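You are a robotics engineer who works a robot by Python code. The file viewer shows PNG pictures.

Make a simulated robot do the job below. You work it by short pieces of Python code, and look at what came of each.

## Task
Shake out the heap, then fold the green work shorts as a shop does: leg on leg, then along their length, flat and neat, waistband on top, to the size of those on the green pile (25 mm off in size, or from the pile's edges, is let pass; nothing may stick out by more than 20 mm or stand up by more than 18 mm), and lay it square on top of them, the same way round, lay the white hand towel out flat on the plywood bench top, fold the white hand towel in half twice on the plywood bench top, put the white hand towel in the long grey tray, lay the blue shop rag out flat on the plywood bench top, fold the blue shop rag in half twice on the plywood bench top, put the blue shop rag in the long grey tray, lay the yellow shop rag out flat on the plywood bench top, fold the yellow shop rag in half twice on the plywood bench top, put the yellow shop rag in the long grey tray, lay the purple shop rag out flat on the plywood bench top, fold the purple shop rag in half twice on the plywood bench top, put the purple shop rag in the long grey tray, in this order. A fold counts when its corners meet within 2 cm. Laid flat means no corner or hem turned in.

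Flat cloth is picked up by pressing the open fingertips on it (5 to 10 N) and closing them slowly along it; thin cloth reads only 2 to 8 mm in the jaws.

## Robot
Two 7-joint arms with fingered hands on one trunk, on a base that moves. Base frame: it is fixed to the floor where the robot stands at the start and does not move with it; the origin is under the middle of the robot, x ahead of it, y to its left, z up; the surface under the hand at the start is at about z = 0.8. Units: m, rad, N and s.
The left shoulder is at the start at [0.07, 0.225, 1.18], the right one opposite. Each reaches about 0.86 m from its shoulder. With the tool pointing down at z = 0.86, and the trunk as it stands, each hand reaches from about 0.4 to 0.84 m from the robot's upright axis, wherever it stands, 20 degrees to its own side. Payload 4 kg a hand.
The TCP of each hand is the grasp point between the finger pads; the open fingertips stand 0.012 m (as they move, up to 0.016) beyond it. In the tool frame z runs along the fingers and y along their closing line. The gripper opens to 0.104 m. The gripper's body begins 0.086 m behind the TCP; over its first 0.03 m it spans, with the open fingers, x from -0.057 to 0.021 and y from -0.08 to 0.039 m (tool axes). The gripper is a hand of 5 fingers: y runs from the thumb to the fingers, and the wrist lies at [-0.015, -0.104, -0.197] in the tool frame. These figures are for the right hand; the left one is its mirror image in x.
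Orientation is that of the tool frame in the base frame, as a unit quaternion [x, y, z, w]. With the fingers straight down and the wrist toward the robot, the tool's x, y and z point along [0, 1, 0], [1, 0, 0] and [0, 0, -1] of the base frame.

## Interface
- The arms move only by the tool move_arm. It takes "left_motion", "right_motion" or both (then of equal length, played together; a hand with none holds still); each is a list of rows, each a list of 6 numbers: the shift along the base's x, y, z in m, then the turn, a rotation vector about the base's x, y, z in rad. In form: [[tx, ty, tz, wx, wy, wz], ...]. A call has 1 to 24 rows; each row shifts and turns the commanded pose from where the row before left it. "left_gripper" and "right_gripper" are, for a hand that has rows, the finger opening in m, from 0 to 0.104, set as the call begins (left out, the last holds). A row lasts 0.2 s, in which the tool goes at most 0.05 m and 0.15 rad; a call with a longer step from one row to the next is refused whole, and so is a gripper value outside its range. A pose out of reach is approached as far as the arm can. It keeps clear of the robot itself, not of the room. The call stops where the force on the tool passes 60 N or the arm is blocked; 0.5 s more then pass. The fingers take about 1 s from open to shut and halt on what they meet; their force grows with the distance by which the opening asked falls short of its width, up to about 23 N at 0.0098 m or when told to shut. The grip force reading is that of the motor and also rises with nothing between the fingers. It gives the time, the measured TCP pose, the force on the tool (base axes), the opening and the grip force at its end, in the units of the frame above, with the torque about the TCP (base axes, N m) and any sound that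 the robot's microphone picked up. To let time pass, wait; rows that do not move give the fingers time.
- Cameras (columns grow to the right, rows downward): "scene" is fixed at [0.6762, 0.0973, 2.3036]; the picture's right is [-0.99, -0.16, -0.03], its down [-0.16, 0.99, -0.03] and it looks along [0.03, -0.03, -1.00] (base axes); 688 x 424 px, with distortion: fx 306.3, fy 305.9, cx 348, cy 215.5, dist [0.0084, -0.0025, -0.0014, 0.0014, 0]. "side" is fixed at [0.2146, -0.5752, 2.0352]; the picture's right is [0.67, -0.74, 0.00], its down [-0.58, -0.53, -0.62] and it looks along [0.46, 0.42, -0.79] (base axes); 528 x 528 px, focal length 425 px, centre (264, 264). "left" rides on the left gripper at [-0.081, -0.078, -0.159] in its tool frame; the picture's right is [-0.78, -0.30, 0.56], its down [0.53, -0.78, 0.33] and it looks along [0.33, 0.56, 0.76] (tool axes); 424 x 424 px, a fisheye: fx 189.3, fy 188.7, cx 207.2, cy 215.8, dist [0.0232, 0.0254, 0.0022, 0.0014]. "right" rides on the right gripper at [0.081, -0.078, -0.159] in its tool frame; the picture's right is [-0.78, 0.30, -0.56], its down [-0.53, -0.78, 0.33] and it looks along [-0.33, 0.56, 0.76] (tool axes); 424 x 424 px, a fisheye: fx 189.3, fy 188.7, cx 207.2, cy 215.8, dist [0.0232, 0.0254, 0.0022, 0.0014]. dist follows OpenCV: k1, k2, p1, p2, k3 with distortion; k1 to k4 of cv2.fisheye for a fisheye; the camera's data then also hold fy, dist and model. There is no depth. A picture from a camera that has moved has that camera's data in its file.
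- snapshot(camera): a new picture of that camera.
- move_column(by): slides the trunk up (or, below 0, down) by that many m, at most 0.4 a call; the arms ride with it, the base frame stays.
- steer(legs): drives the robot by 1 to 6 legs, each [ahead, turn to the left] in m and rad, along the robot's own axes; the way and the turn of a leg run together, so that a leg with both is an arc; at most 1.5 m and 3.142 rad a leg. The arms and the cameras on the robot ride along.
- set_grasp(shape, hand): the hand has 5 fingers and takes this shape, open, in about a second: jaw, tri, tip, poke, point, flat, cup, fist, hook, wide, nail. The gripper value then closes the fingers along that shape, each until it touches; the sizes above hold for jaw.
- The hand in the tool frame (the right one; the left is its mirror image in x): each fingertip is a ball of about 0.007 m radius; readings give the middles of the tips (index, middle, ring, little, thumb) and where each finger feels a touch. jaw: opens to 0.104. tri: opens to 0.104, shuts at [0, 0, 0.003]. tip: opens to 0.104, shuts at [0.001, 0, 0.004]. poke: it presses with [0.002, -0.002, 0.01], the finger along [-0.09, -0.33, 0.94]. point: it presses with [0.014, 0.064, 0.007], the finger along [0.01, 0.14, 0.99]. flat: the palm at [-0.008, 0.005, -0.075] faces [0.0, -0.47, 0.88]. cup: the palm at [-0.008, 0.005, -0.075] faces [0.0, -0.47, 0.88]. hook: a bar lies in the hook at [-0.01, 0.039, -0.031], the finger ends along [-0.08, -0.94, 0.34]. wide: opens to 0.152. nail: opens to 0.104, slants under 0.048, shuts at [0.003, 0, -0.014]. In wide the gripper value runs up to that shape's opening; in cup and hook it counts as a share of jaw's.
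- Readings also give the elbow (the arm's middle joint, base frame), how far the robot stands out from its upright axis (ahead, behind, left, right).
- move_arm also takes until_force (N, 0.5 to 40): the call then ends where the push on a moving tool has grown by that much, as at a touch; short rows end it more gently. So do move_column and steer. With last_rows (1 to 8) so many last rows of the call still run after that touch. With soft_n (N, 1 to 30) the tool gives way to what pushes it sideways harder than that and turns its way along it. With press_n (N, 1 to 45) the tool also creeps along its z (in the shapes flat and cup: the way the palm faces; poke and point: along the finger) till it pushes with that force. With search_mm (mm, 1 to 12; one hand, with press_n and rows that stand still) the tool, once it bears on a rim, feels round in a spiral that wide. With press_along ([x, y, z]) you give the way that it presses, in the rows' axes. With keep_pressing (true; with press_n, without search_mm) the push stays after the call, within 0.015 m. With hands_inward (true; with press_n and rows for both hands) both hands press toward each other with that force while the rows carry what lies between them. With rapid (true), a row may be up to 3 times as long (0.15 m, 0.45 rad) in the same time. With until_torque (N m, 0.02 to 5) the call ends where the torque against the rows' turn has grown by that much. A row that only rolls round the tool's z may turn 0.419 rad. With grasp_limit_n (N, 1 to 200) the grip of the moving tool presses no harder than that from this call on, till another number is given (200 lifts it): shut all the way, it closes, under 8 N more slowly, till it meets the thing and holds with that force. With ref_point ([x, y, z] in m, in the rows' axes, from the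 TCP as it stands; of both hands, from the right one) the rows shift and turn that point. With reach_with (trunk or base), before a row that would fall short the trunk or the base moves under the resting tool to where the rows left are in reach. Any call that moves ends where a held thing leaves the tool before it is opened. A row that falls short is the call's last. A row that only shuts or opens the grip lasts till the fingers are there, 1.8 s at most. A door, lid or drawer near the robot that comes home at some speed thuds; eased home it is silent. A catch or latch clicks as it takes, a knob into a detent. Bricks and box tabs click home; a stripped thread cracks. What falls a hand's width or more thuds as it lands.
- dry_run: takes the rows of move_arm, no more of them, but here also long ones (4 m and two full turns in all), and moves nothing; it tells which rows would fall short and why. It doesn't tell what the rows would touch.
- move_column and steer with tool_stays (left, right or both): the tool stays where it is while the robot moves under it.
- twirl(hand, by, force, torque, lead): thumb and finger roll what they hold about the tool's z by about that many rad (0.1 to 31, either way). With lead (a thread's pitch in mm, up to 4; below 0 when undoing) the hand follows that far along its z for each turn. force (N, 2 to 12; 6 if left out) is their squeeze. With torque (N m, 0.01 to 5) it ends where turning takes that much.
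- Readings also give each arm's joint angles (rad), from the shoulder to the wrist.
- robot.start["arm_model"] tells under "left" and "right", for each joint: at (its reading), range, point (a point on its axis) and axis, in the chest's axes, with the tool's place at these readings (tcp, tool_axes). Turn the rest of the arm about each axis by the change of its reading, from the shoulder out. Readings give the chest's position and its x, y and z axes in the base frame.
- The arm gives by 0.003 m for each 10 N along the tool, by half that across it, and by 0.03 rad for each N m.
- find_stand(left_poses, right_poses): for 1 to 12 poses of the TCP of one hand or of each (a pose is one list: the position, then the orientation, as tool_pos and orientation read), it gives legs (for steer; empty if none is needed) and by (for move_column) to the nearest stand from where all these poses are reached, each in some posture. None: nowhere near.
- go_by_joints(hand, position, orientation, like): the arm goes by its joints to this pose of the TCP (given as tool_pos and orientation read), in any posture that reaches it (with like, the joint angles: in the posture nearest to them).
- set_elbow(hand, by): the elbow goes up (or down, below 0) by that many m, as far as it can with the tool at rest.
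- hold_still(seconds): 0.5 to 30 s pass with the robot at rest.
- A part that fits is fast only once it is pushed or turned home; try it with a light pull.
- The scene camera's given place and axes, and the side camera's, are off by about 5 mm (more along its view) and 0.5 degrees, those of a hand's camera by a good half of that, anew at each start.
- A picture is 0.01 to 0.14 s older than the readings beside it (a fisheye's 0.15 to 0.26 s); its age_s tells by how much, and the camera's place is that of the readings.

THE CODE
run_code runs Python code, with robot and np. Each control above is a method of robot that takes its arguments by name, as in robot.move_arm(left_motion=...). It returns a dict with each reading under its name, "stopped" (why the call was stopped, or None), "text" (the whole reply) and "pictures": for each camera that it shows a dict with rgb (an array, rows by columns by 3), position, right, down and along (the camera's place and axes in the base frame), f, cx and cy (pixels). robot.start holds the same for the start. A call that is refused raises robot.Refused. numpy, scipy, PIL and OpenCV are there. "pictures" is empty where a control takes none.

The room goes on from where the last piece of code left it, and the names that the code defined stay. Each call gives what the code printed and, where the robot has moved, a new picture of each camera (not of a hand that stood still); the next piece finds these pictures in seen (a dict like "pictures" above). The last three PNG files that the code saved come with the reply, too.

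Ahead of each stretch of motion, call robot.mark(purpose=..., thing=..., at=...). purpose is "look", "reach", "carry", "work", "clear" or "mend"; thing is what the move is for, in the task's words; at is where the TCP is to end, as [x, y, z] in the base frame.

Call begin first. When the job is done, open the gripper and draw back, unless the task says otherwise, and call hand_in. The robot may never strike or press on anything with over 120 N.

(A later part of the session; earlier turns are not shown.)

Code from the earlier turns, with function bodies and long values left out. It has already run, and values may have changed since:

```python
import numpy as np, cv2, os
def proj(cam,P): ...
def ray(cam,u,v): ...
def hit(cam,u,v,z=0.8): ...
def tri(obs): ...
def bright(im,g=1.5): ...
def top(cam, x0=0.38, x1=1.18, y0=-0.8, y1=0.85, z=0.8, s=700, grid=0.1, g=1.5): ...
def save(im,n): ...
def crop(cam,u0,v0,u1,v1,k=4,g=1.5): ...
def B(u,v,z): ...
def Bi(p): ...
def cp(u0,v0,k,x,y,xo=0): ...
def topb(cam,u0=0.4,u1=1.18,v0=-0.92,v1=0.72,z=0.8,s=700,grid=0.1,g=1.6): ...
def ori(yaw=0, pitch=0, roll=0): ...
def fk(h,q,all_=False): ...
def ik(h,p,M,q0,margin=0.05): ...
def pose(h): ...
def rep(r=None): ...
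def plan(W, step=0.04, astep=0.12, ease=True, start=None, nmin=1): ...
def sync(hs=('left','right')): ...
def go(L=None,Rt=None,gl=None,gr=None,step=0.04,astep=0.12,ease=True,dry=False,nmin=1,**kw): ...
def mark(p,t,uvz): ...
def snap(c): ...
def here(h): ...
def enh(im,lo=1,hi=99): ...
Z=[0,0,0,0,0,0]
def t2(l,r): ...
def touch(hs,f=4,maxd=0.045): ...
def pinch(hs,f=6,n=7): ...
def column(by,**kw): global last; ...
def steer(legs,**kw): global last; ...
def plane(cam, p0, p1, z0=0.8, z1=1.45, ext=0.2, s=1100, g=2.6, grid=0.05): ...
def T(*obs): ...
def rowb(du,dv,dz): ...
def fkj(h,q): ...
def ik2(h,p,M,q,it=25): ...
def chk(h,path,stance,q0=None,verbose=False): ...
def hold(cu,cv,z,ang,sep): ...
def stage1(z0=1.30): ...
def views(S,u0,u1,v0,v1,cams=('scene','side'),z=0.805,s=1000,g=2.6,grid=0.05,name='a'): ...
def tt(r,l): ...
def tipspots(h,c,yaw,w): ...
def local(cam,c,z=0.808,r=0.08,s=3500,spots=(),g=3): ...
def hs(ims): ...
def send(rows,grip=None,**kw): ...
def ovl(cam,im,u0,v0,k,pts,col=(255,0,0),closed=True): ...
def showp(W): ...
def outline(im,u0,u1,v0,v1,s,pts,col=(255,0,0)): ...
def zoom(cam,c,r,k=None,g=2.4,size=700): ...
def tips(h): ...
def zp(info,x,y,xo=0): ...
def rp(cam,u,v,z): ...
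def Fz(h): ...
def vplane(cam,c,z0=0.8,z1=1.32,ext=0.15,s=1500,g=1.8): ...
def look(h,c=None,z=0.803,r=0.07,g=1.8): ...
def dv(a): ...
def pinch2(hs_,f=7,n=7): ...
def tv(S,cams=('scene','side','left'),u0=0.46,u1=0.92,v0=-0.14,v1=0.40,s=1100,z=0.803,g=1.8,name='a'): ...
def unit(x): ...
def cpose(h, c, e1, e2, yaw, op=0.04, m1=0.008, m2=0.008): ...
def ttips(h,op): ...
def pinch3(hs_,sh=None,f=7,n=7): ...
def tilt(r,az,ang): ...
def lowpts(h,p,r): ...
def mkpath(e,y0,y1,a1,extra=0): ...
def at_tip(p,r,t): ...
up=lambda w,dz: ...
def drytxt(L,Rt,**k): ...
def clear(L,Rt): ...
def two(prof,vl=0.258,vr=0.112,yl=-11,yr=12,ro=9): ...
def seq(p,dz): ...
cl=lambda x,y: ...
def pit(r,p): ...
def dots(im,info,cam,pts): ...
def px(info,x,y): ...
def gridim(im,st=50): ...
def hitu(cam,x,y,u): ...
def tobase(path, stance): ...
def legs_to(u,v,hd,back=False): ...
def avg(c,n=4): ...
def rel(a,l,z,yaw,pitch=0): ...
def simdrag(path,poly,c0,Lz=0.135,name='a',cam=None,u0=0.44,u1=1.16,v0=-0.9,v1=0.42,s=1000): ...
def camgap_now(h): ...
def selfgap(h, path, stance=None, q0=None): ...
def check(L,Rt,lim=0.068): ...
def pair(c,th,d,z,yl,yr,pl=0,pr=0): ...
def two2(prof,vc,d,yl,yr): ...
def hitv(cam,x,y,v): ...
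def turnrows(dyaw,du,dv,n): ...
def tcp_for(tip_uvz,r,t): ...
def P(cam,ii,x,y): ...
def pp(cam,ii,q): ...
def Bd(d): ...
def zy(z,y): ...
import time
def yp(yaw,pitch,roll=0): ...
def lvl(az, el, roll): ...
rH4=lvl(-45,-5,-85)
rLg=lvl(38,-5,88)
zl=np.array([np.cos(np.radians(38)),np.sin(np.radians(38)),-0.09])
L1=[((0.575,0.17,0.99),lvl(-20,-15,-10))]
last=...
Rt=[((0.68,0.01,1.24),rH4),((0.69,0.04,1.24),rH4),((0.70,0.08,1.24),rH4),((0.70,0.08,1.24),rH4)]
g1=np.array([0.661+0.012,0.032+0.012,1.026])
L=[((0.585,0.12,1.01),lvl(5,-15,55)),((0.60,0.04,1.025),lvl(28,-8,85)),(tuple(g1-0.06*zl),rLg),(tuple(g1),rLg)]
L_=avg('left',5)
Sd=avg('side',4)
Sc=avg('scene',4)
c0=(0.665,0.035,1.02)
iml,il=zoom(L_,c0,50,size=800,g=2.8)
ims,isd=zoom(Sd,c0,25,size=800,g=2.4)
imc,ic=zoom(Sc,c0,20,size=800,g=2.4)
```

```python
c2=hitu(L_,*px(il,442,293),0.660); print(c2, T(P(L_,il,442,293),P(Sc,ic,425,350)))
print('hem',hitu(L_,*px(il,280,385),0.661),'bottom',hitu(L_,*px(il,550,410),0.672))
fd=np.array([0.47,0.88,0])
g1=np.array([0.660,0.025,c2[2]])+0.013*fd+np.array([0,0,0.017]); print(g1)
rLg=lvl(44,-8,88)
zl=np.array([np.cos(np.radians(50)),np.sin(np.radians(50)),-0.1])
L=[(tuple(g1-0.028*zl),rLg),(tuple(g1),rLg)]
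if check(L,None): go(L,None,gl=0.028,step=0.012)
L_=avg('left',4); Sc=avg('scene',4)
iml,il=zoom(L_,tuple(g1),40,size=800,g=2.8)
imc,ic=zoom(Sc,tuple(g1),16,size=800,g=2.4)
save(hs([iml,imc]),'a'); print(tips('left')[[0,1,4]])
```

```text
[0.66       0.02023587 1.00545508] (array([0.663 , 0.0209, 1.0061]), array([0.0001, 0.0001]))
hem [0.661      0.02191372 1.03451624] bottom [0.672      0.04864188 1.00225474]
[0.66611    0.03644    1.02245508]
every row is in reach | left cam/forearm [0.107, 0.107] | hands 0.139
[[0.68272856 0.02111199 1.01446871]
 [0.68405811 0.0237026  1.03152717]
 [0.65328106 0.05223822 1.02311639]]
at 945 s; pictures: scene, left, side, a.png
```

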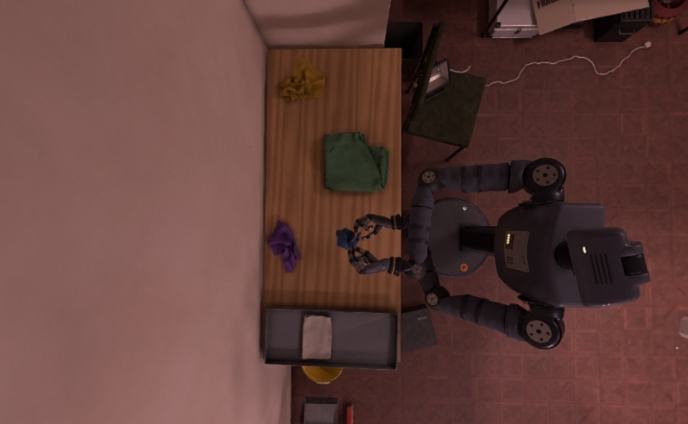

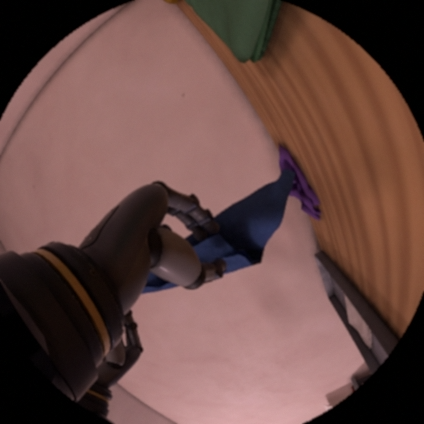

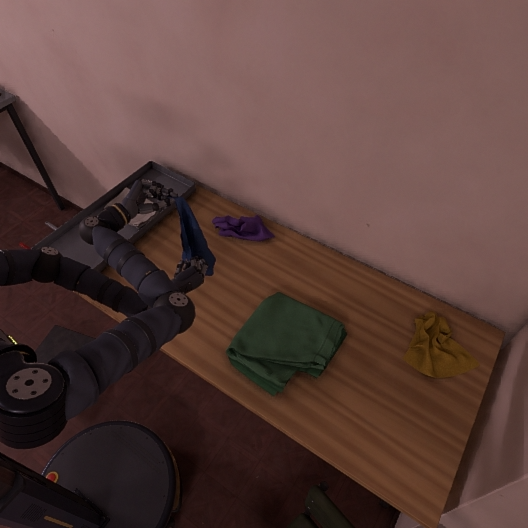

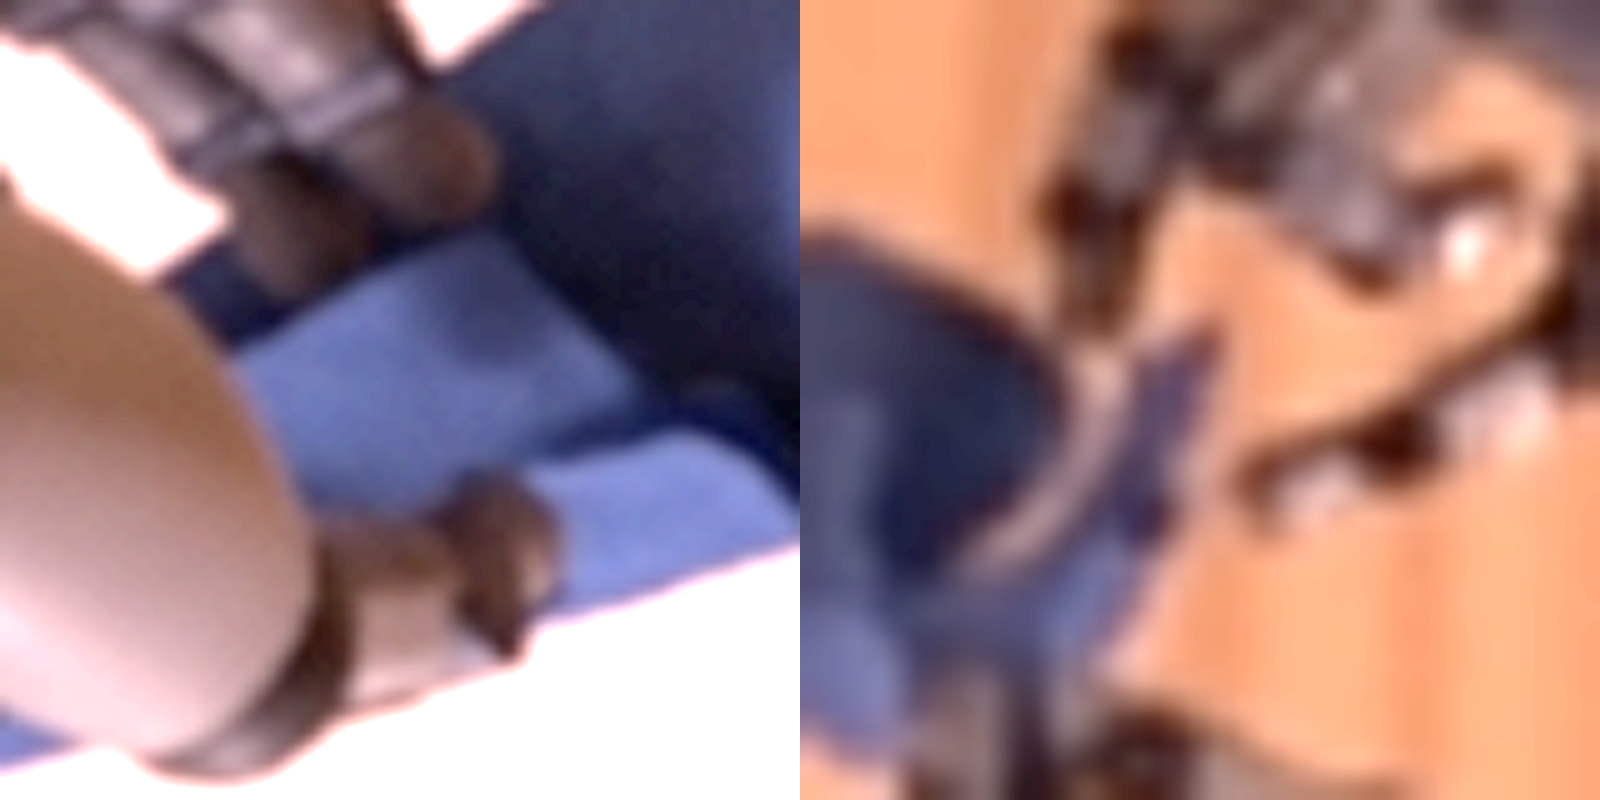

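```python
L=[((0.69,0.10,1.035),lvl(28,-10,95)),((0.73,0.17,1.065),lvl(8,-20,135)),((0.77,0.195,1.10),lvl(-8,-30,178))]
Rt=[((0.71,0.05,1.238),lvl(-30,-10,-100)),((0.74,0.0,1.195),lvl(0,-20,-135)),((0.77,-0.02,1.105),lvl(30,-30,-178))]
print([round(float(np.linalg.norm(np.subtract(a[0],b[0]))),3) for a,b in zip(L,Rt)])
ok=check(L,Rt)
if ok:
    send({'left':[Z]*4},{'left':0.0},grasp_limit_n=8)
    print(last['left_fingertips'])
    go(L,Rt,step=0.025,astep=0.12)
rep(); print(last['left_fingertips'],last['right_fingertips'])
time.sleep(2)
R_=avg('right',3); L_=avg('left',3); Sd=avg('side',3); Sc=avg('scene',3)
c0=(0.77,0.09,0.98)
ims,isd=zoom(Sd,c0,70,size=800,g=2.2)
imc,ic=zoom(Sc,c0,50,size=800,g=2.2)
save(hs([ims,imc]),'b')
```

```text
[0.21, 0.214, 0.215]
every row is in reach | left cam/forearm [0.107, 0.107, 0.103] | right cam/forearm [0.106, 0.1, 0.1] | hands 0.050
[[-0.0078, -0.0012, 0.0028], [0.0073, 0.0006, 0.0055], [0.0254, -0.0067, -0.0605], [0.0364, -0.0065, -0.0657], [-0.0001, -0.0078, 0.0038]]
t 952.0 stopped None base [0.0423, 0.0795, 0.144] chest z 1.3576
  left uvz [0.7697 0.1951 1.1002] yaw 176 z [ 0.86 -0.12 -0.5 ] F [-0.4, -0.9, -0.6] w 0.0001 g 8.0 q [ 1.75  0.35 -2.12  1.26  1.61 -0.85 -2.3 ] el [0.43 0.39 1.4 ]
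  right uvz [ 0.7671 -0.0195  1.1038] yaw -154 z [ 0.75  0.44 -0.49] F [-0.3, 0.7, -0.6] w 0.0 g 8.3 q [ 1.54  0.42 -1.73  1.21  1.51 -1.   -2.82] el [ 0.43 -0.27  1.34]
[[-0.0071, -0.0038, 0.0022], [0.0077, 0.0021, 0.005], [0.0254, -0.0039, -0.0662], [0.0365, -0.0051, -0.0698], [0.0025, -0.0106, 0.0033]] [[0.0101, 0.0029, 0.0036], [-0.0091, -0.0001, 0.0042], [-0.0248, -0.0046, -0.0657], [-0.0365, -0.005, -0.071], [0.0009, -0.0054, 0.0026]]
at 954 s; pictures: scene, right, left, side, b.png
```

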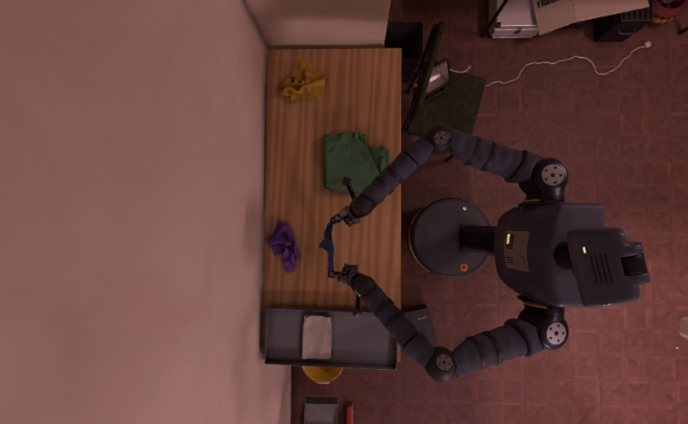

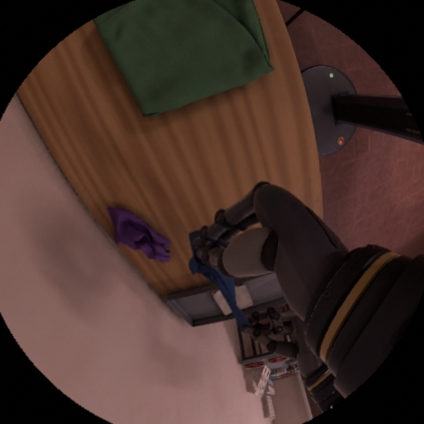

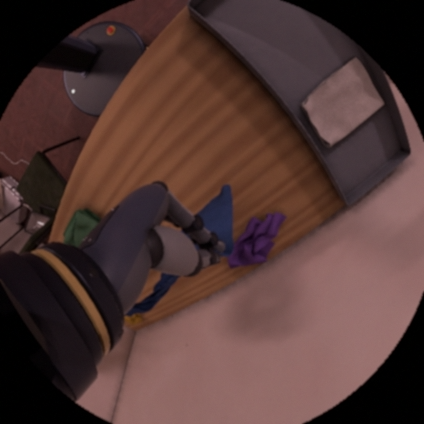

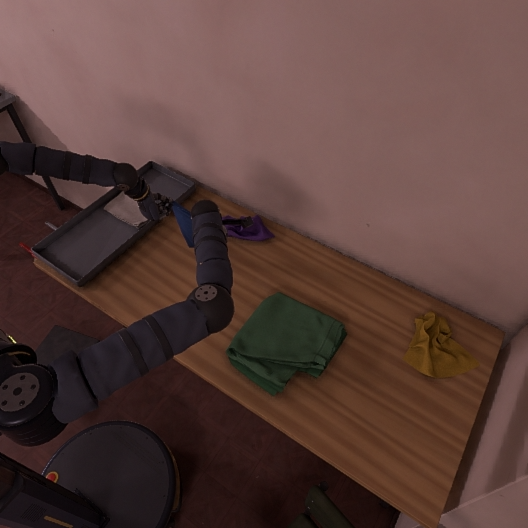

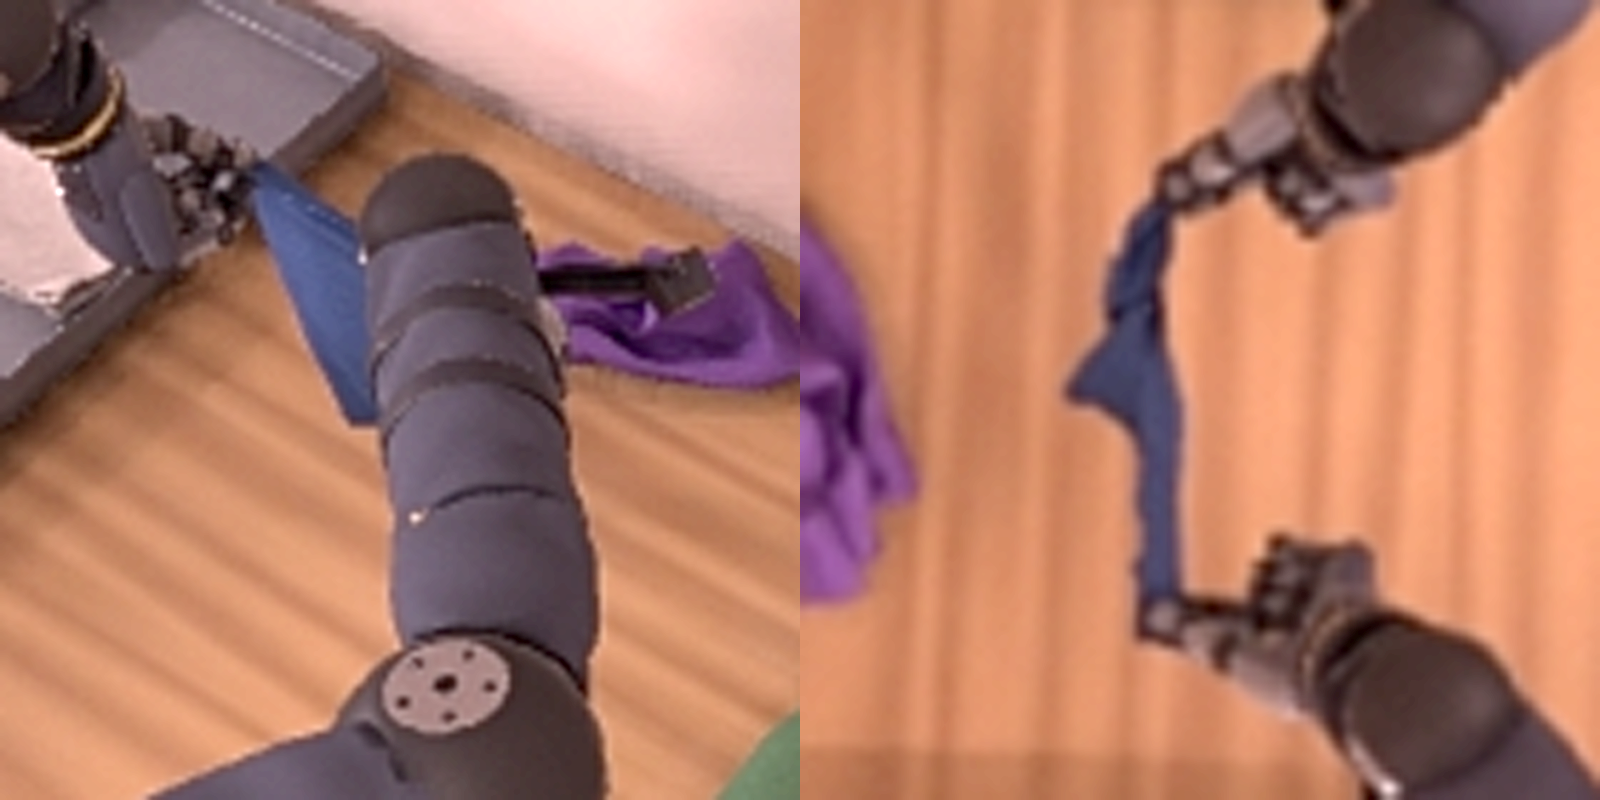

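```python
R_=avg('right',5); L_=avg('left',5)
imr,ir=zoom(R_,(0.78,0.06,1.0),60,size=800,g=2.8)
iml,il=zoom(L_,(0.78,0.10,1.02),85,size=800,g=2.8)
save(hs([imr,iml]),'a')
for nm,q in (('c1',(0.77,0.21,0.85)),('c4',(0.77,-0.035,0.85)),('midtop',(0.78,0.09,1.08)),('midbot',(0.78,0.09,0.85))):
    print(nm,pp(R_,ir,q),pp(L_,il,q),pp(Sd,isd,q))
```

```text
c1 [526. 412.] [608.  13.] [281. 461.]
c4 [ 294. -120.] [301. 313.] [591. 635.]
midtop [477. 718.] [350. 551.] [392. 273.]
midbot [403. 194.] [453. 188.] [439. 533.]
at 954 s; pictures: a.png
```

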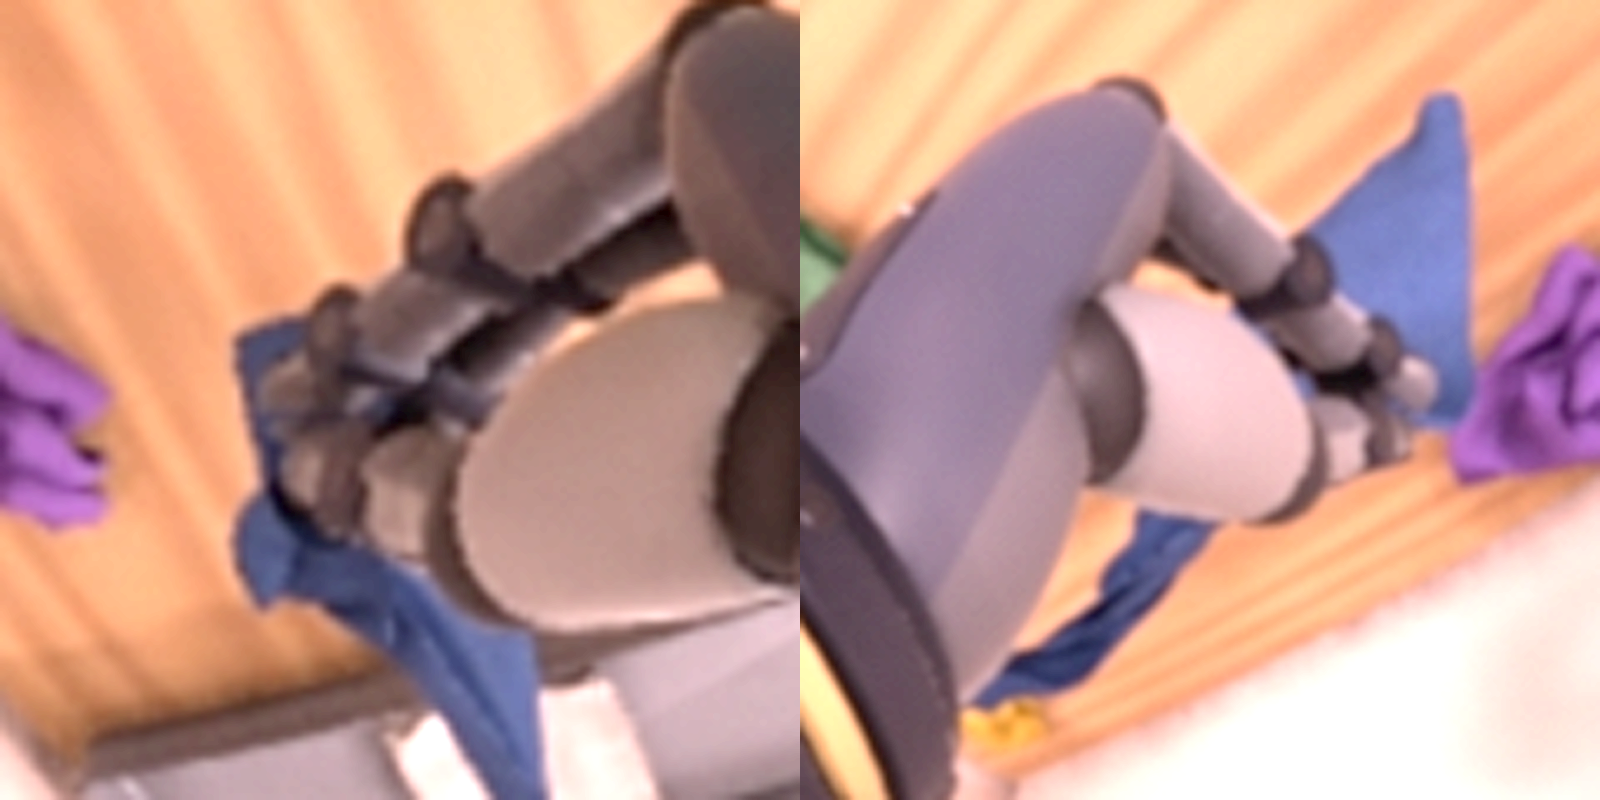

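```python
print('corner',T(P(L_,il,645,95),P(Sd,isd,352,425)))
Sd=avg('side',10); Sc=avg('scene',10); R_=avg('right',10); L_=avg('left',10)
ims,isd2=zoom(Sd,(0.78,0.16,1.03),24,size=800,g=2.8)
imc,ic=zoom(Sc,(0.78,0.09,1.08),32,size=800,g=2.8)
imr,ir=zoom(R_,(0.78,0.15,1.09),36,size=800,g=3.2)
iml,il2=zoom(L_,(0.78,0.06,1.08),40,size=800,g=3.2)
save(hs([ims,imc]),'a'); save(hs([imr,iml]),'b')
```

```text
corner (array([0.8151, 0.1923, 0.849 ]), array([0.0032, 0.0032]))
at 954 s; pictures: a.png, b.png
```

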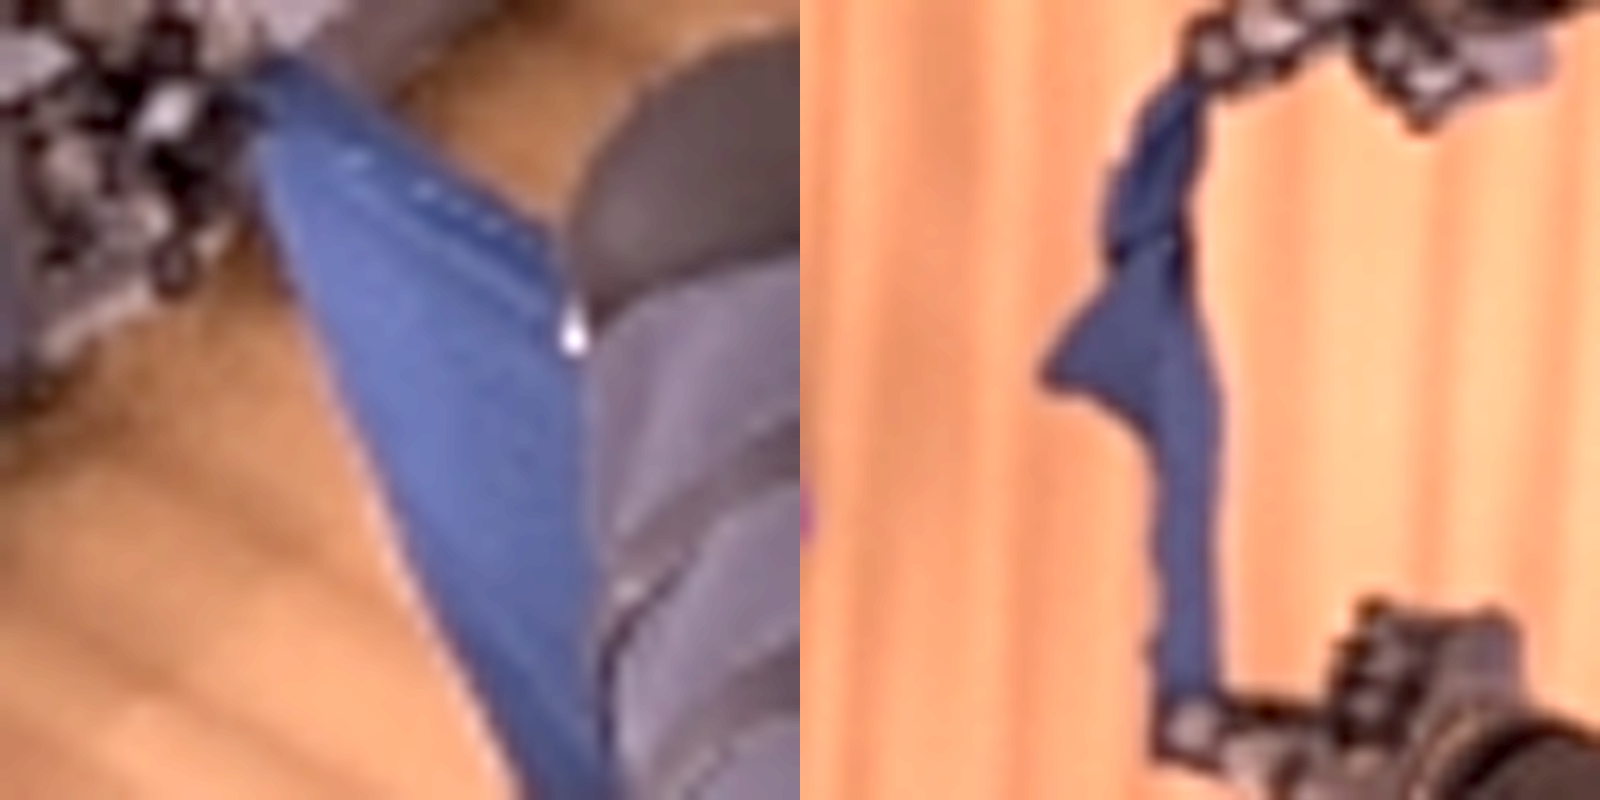

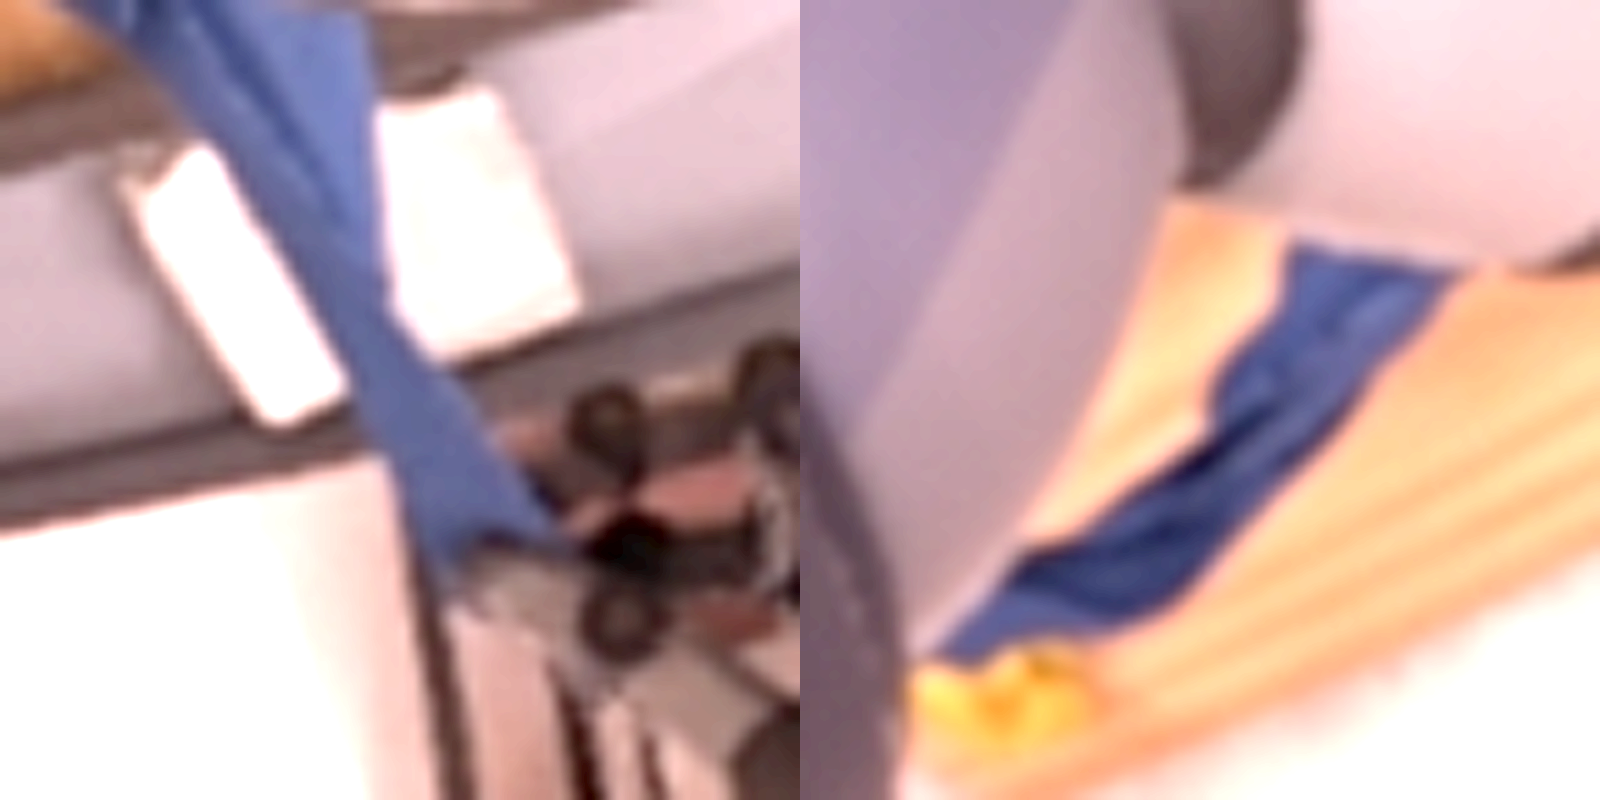

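```python
L=[((0.78,0.195,1.12),lvl(-8,-50,178)),((0.78,0.195,1.14),lvl(-8,-68,178))]
Rt=[((0.78,-0.02,1.12),lvl(25,-50,-178)),((0.78,-0.02,1.14),lvl(15,-68,-175))]
chk('right',Rt,(0.054,0.072,0,1.357),verbose=True); chk('left',L,(0.054,0.072,0,1.357),verbose=True)
sh=[(-0.11,0,0.03),(0,0,0),(0.11,0,-0.03),(0,0,0)]
L2=[((0.67,0.195,1.17),L[-1][1])]; R2=[((0.67,-0.02,1.17),Rt[-1][1])]
print(check(L+L2,Rt+R2))
```

```text
right [ 0.78 -0.02  1.12] e0.007/0.007 x0.61 m0.04 [ 1.54  0.14 -1.59  0.71  1.57 -1.47 -2.96] el [ 0.45 -0.18  1.35] wr [ 0.72 -0.03  1.34]
    right [ 0.78 -0.02  1.14] e0.036/0.036 x0.64 m0.04 [ 1.57 -0.09 -1.52  0.25  1.57 -1.71 -2.96] el [ 0.45 -0.1   1.36] wr [ 0.75 -0.02  1.36]
    left [0.78 0.2  1.12] e0.000/0.000 x0.62 m0.25 [ 1.64  0.13 -1.9   0.66  1.87 -1.38 -2.75] el [0.45 0.32 1.38] wr [0.73 0.19 1.34]
    left [0.78 0.2  1.14] e0.032/0.032 x0.64 m0.04 [ 1.58 -0.07 -1.53  0.21  1.58 -1.72 -2.96] el [0.45 0.25 1.36] wr [0.75 0.19 1.36]
left hand would fall short: row 6, 7 (row 6: joint 7 at its end (1 is at the shoulder); short by 0.005 m and 0.087 rad; another posture of the arm reaches the last pose; with reach_with the robot looks for a place from which the rows are in reach)
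right hand would fall short: row 4, 5, 6, 7 (row 4: joint 7 at its end (1 is at th | left cam/forearm [0.104, 0.106, 0.088] | right cam/forearm [0.107, 0.114, 0.09] | hands 0.109
False
at 954 s; pictures: scene, side
```

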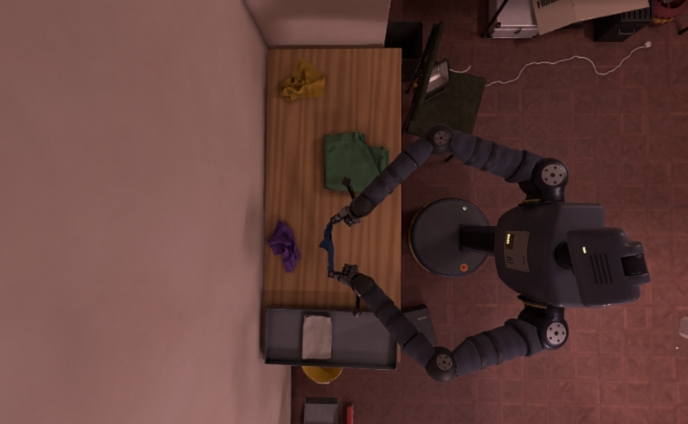

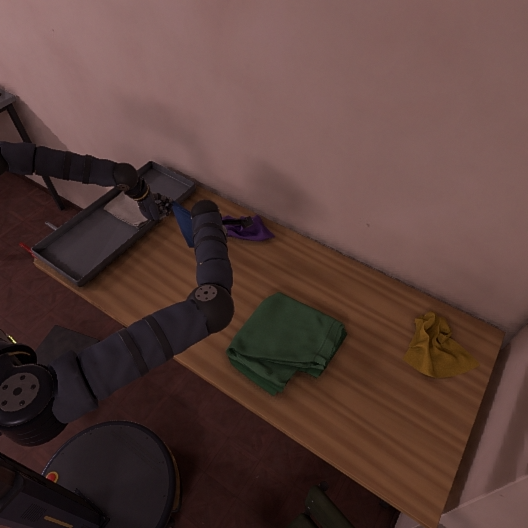

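```python
rl=lvl(-8,-62,170); rr=lvl(20,-62,-165)
L=[((0.73,0.195,1.10),lvl(-8,-46,175)),((0.70,0.195,1.10),rl)]
Rt=[((0.73,-0.02,1.10),lvl(26,-46,-172)),((0.70,-0.02,1.10),rr)]
L2=[((0.58,0.195,1.12),rl)]; R2=[((0.58,-0.02,1.12),rr)]
chk('right',Rt+R2,(0.054,0.072,0,1.357),verbose=True); chk('left',L+L2,(0.054,0.072,0,1.357),verbose=True)
ok=check(L+L2,Rt+R2); print(ok)
```

```text
right [ 0.73 -0.02  1.1 ] e0.000/0.000 x0.56 m0.28 [ 1.56  0.35 -1.7   1.13  1.66 -1.3  -2.72] el [ 0.44 -0.25  1.35] wr [ 0.67 -0.05  1.32]
    right [ 0.7  -0.02  1.1 ] e0.000/0.000 x0.59 m0.40 [ 1.55  0.23 -1.66  0.9   1.8  -1.57 -2.61] el [ 0.45 -0.21  1.35] wr [ 0.7  -0.03  1.32]
    right [ 0.58 -0.02  1.12] e0.000/0.000 x0.48 m0.50 [ 1.6   0.51 -1.65  1.59  1.8  -1.51 -2.2 ] el [ 0.42 -0.3   1.36] wr [ 0.58 -0.03  1.34]
    left [0.73 0.2  1.1 ] e0.000/0.000 x0.56 m0.57 [ 1.7   0.35 -1.95  1.17  1.79 -1.18 -2.44] el [0.44 0.39 1.39] wr [0.67 0.2  1.32]
    left [0.7 0.2 1.1] e0.000/0.000 x0.59 m0.50 [ 1.63  0.28 -1.83  0.96  1.92 -1.49 -2.5 ] el [0.45 0.37 1.37] wr [0.7  0.2  1.32]
    left [0.58 0.2  1.12] e0.000/0.000 x0.47 m0.58 [ 1.7   0.56 -1.78  1.63  1.85 -1.43 -2.11] el [0.41 0.46 1.39] wr [0.58 0.2  1.34]
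every row is in reach | left cam/forearm [0.101, 0.095, 0.078] | right cam/forearm [0.105, 0.098, 0.08] | hands 0.123
True
at 954 s; pictures: scene, side
```

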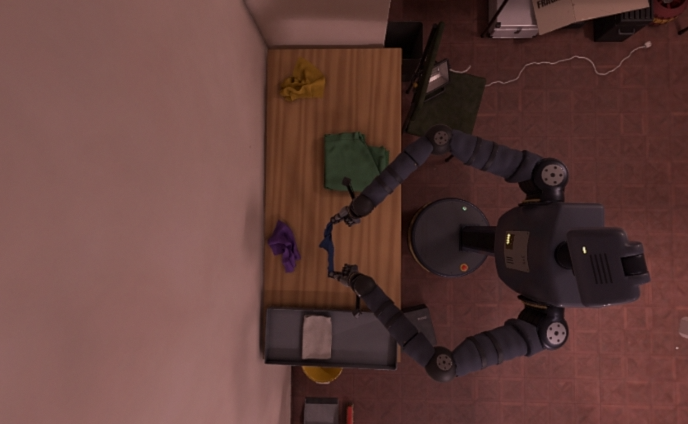

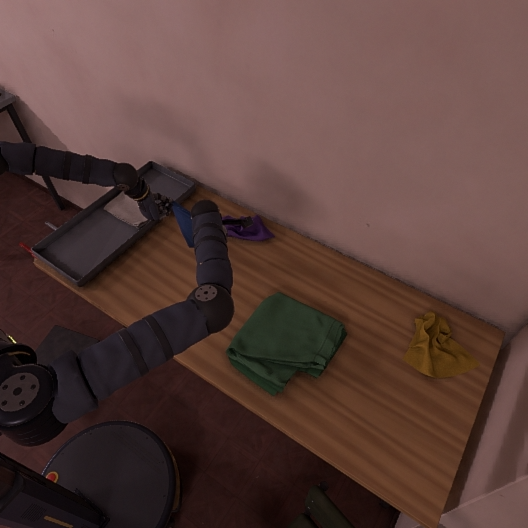

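```python
rep()
print(L, Rt)
import inspect
```

```text
t 952.0 stopped None base [0.0423, 0.0795, 0.144] chest z 1.3576
  left uvz [0.7697 0.1951 1.1002] yaw 176 z [ 0.86 -0.12 -0.5 ] F [-0.4, -0.9, -0.6] w 0.0001 g 8.0 q [ 1.75  0.35 -2.12  1.26  1.61 -0.85 -2.3 ] el [0.43 0.39 1.4 ]
  right uvz [ 0.7671 -0.0195  1.1038] yaw -154 z [ 0.75  0.44 -0.49] F [-0.3, 0.7, -0.6] w 0.0 g 8.3 q [ 1.54  0.42 -1.73  1.21  1.51 -1.   -2.82] el [ 0.43 -0.27  1.34]
[((0.73, 0.195, 1.1), Rotation.from_matrix(array([[ 0.07302522, -0.71565983,  0.69462099],
                            [-0.99549074, -0.09458471,  0.00720602],
                            [ 0.06054347, -0.69201499, -0.7193398 ]]))), ((0.7, 0.195, 1.1), Rotation.from_matrix(array([[ 0.16352987, -0.86768551,  0.4694463 ],
                            [-0.98316428, -0.18265892,  0.00487005],
                            [ 0.08152288, -0.46233923, -0.88294759]])))] [((0.73, -0.02, 1.1), Rotation.from_matrix(array([[ 0.47982535, -0.66540941,  0.57183735],
                            [-0.87202124, -0.28987352,  0.39440119],
                            [-0.09667776, -0.687898  , -0.7193398 ]]))), ((0.7, -0.02, 1.1), Rotation.from_matrix(array([[ 0.26164682, -0.87271058,  0.41221013],
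                            [-0.95748457, -0.18093352,  0.22469169],
                            [-0.12150818, -0.45347471, -0.88294759]])))]
at 954 s; pictures: none, as the robot has not moved
```

```python
S={c:avg(c,3) for c in ('scene','side','left','right')}
a,_=zoom(S['scene'],(0.78,0.09,1.0),70);b,_=zoom(S['side'],(0.78,0.09,1.0),100)
save(hs([a,b]),'a')
a,_=zoom(S['left'],(0.78,0.09,1.0),200);b,_=zoom(S['right'],(0.78,0.09,1.0),200)
save(hs([a,b]),'b')
```

```text
at 954 s; pictures: a.png, b.png
```

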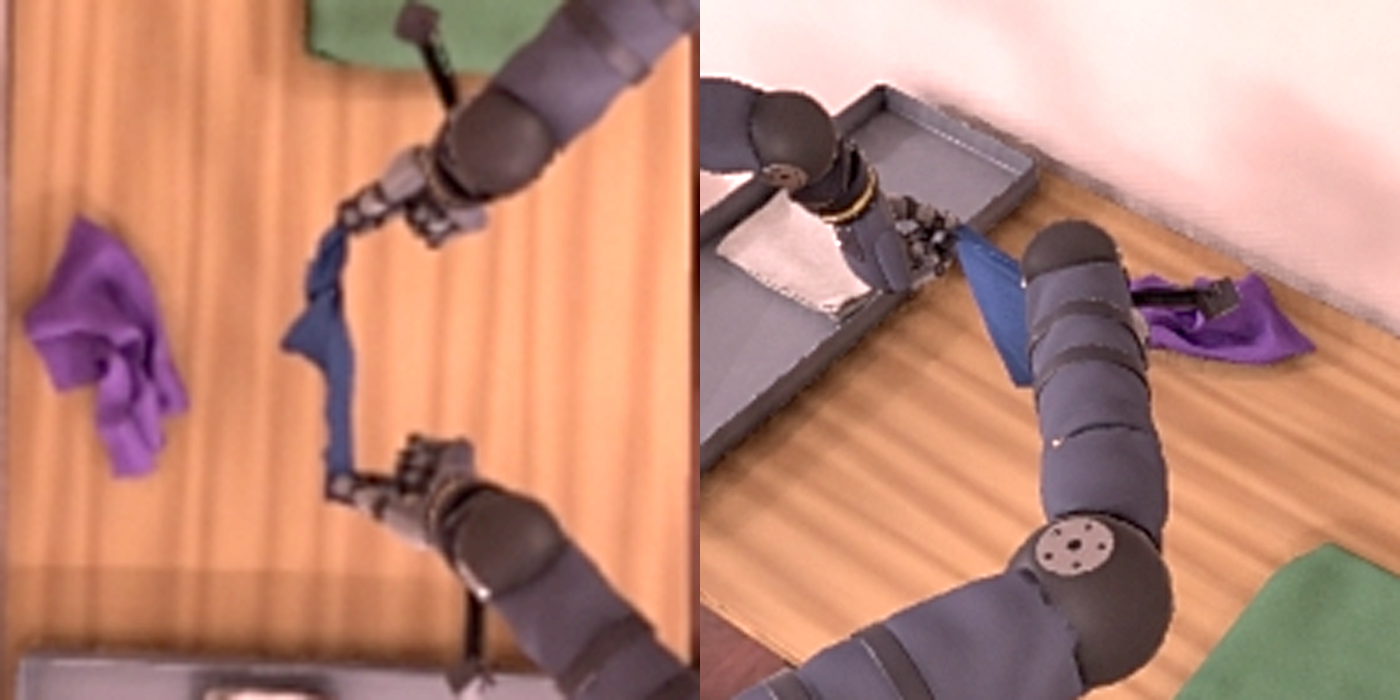

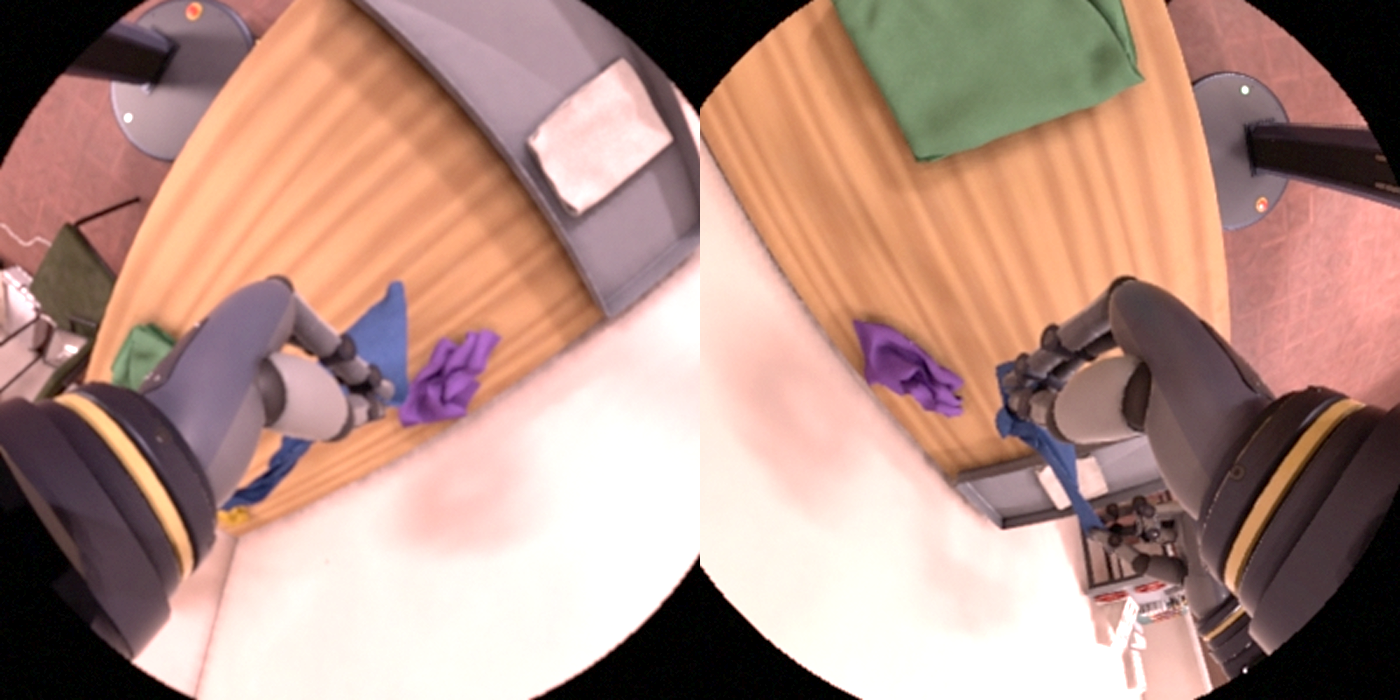

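```python
import types
def names(co):
    s=set(co.co_names)
    for c in co.co_consts:
        if isinstance(c,types.CodeType): s|=names(c)
    return s
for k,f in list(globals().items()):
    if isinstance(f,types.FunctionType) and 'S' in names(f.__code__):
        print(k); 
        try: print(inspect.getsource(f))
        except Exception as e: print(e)
print(check(L,Rt))
print(L2,R2)
```

```text
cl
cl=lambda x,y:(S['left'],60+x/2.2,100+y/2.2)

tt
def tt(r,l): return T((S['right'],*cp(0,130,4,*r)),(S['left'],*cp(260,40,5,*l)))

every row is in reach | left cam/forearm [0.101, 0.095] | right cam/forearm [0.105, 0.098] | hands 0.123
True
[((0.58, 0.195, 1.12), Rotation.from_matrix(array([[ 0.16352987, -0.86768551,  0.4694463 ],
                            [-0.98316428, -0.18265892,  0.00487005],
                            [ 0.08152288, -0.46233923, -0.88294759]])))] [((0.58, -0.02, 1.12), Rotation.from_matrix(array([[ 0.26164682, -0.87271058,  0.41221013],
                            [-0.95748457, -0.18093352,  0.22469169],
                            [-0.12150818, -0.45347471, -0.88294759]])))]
at 954 s; pictures: scene, side
```

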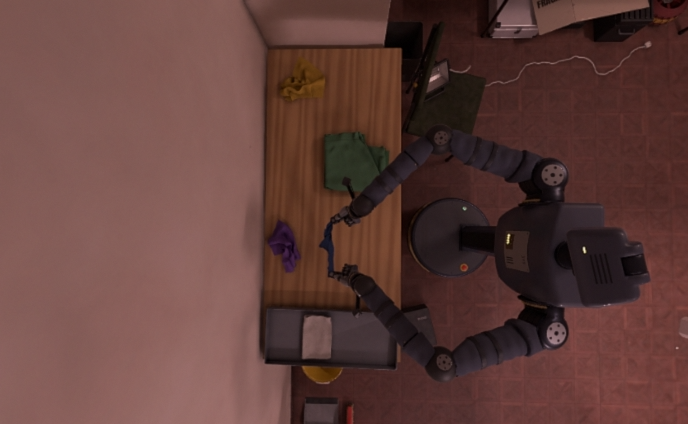

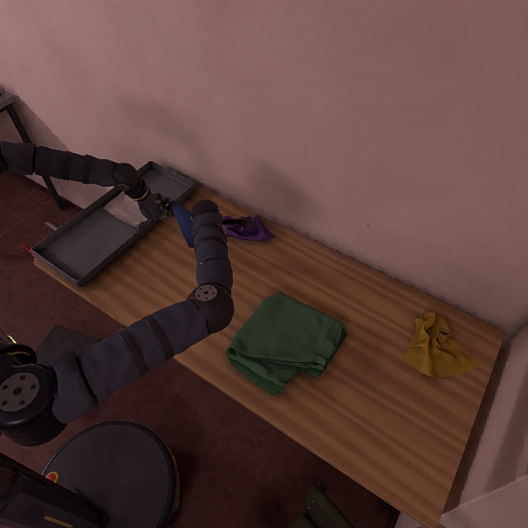

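```python
mark('mend','blue shop rag',(0.70,0.09,1.10))
go(L,Rt)
rep()
S={c:avg(c,2) for c in ('scene','side','left','right')}
a,_=zoom(S['scene'],(0.72,0.09,1.0),70);b,_=zoom(S['side'],(0.72,0.09,1.0),100)
save(hs([a,b]),'a')
a,_=zoom(S['left'],(0.72,0.09,1.0),150);b,_=zoom(S['right'],(0.72,0.09,1.0),150)
save(hs([a,b]),'b')
```

```text
t 955.5 stopped None base [0.0423, 0.0795, 0.144] chest z 1.3574
  left uvz [0.699  0.1952 1.0997] yaw -177 z [ 0.47 -0.06 -0.88] F [-0.7, -1.7, -0.9] w 0.0001 g 8.0 q [ 1.7   0.26 -1.98  0.96  2.06 -1.42 -2.53] el [0.45 0.37 1.39]
  right uvz [ 0.6988 -0.0182  1.1008] yaw -177 z [ 0.44  0.17 -0.88] F [-0.2, 1.3, 0.0] w 0.0 g 8.1 q [ 1.56  0.21 -1.68  0.87  1.83 -1.56 -2.63] el [ 0.45 -0.2   1.35]
at 956 s; pictures: scene, right, left, side, a.png, b.png
```

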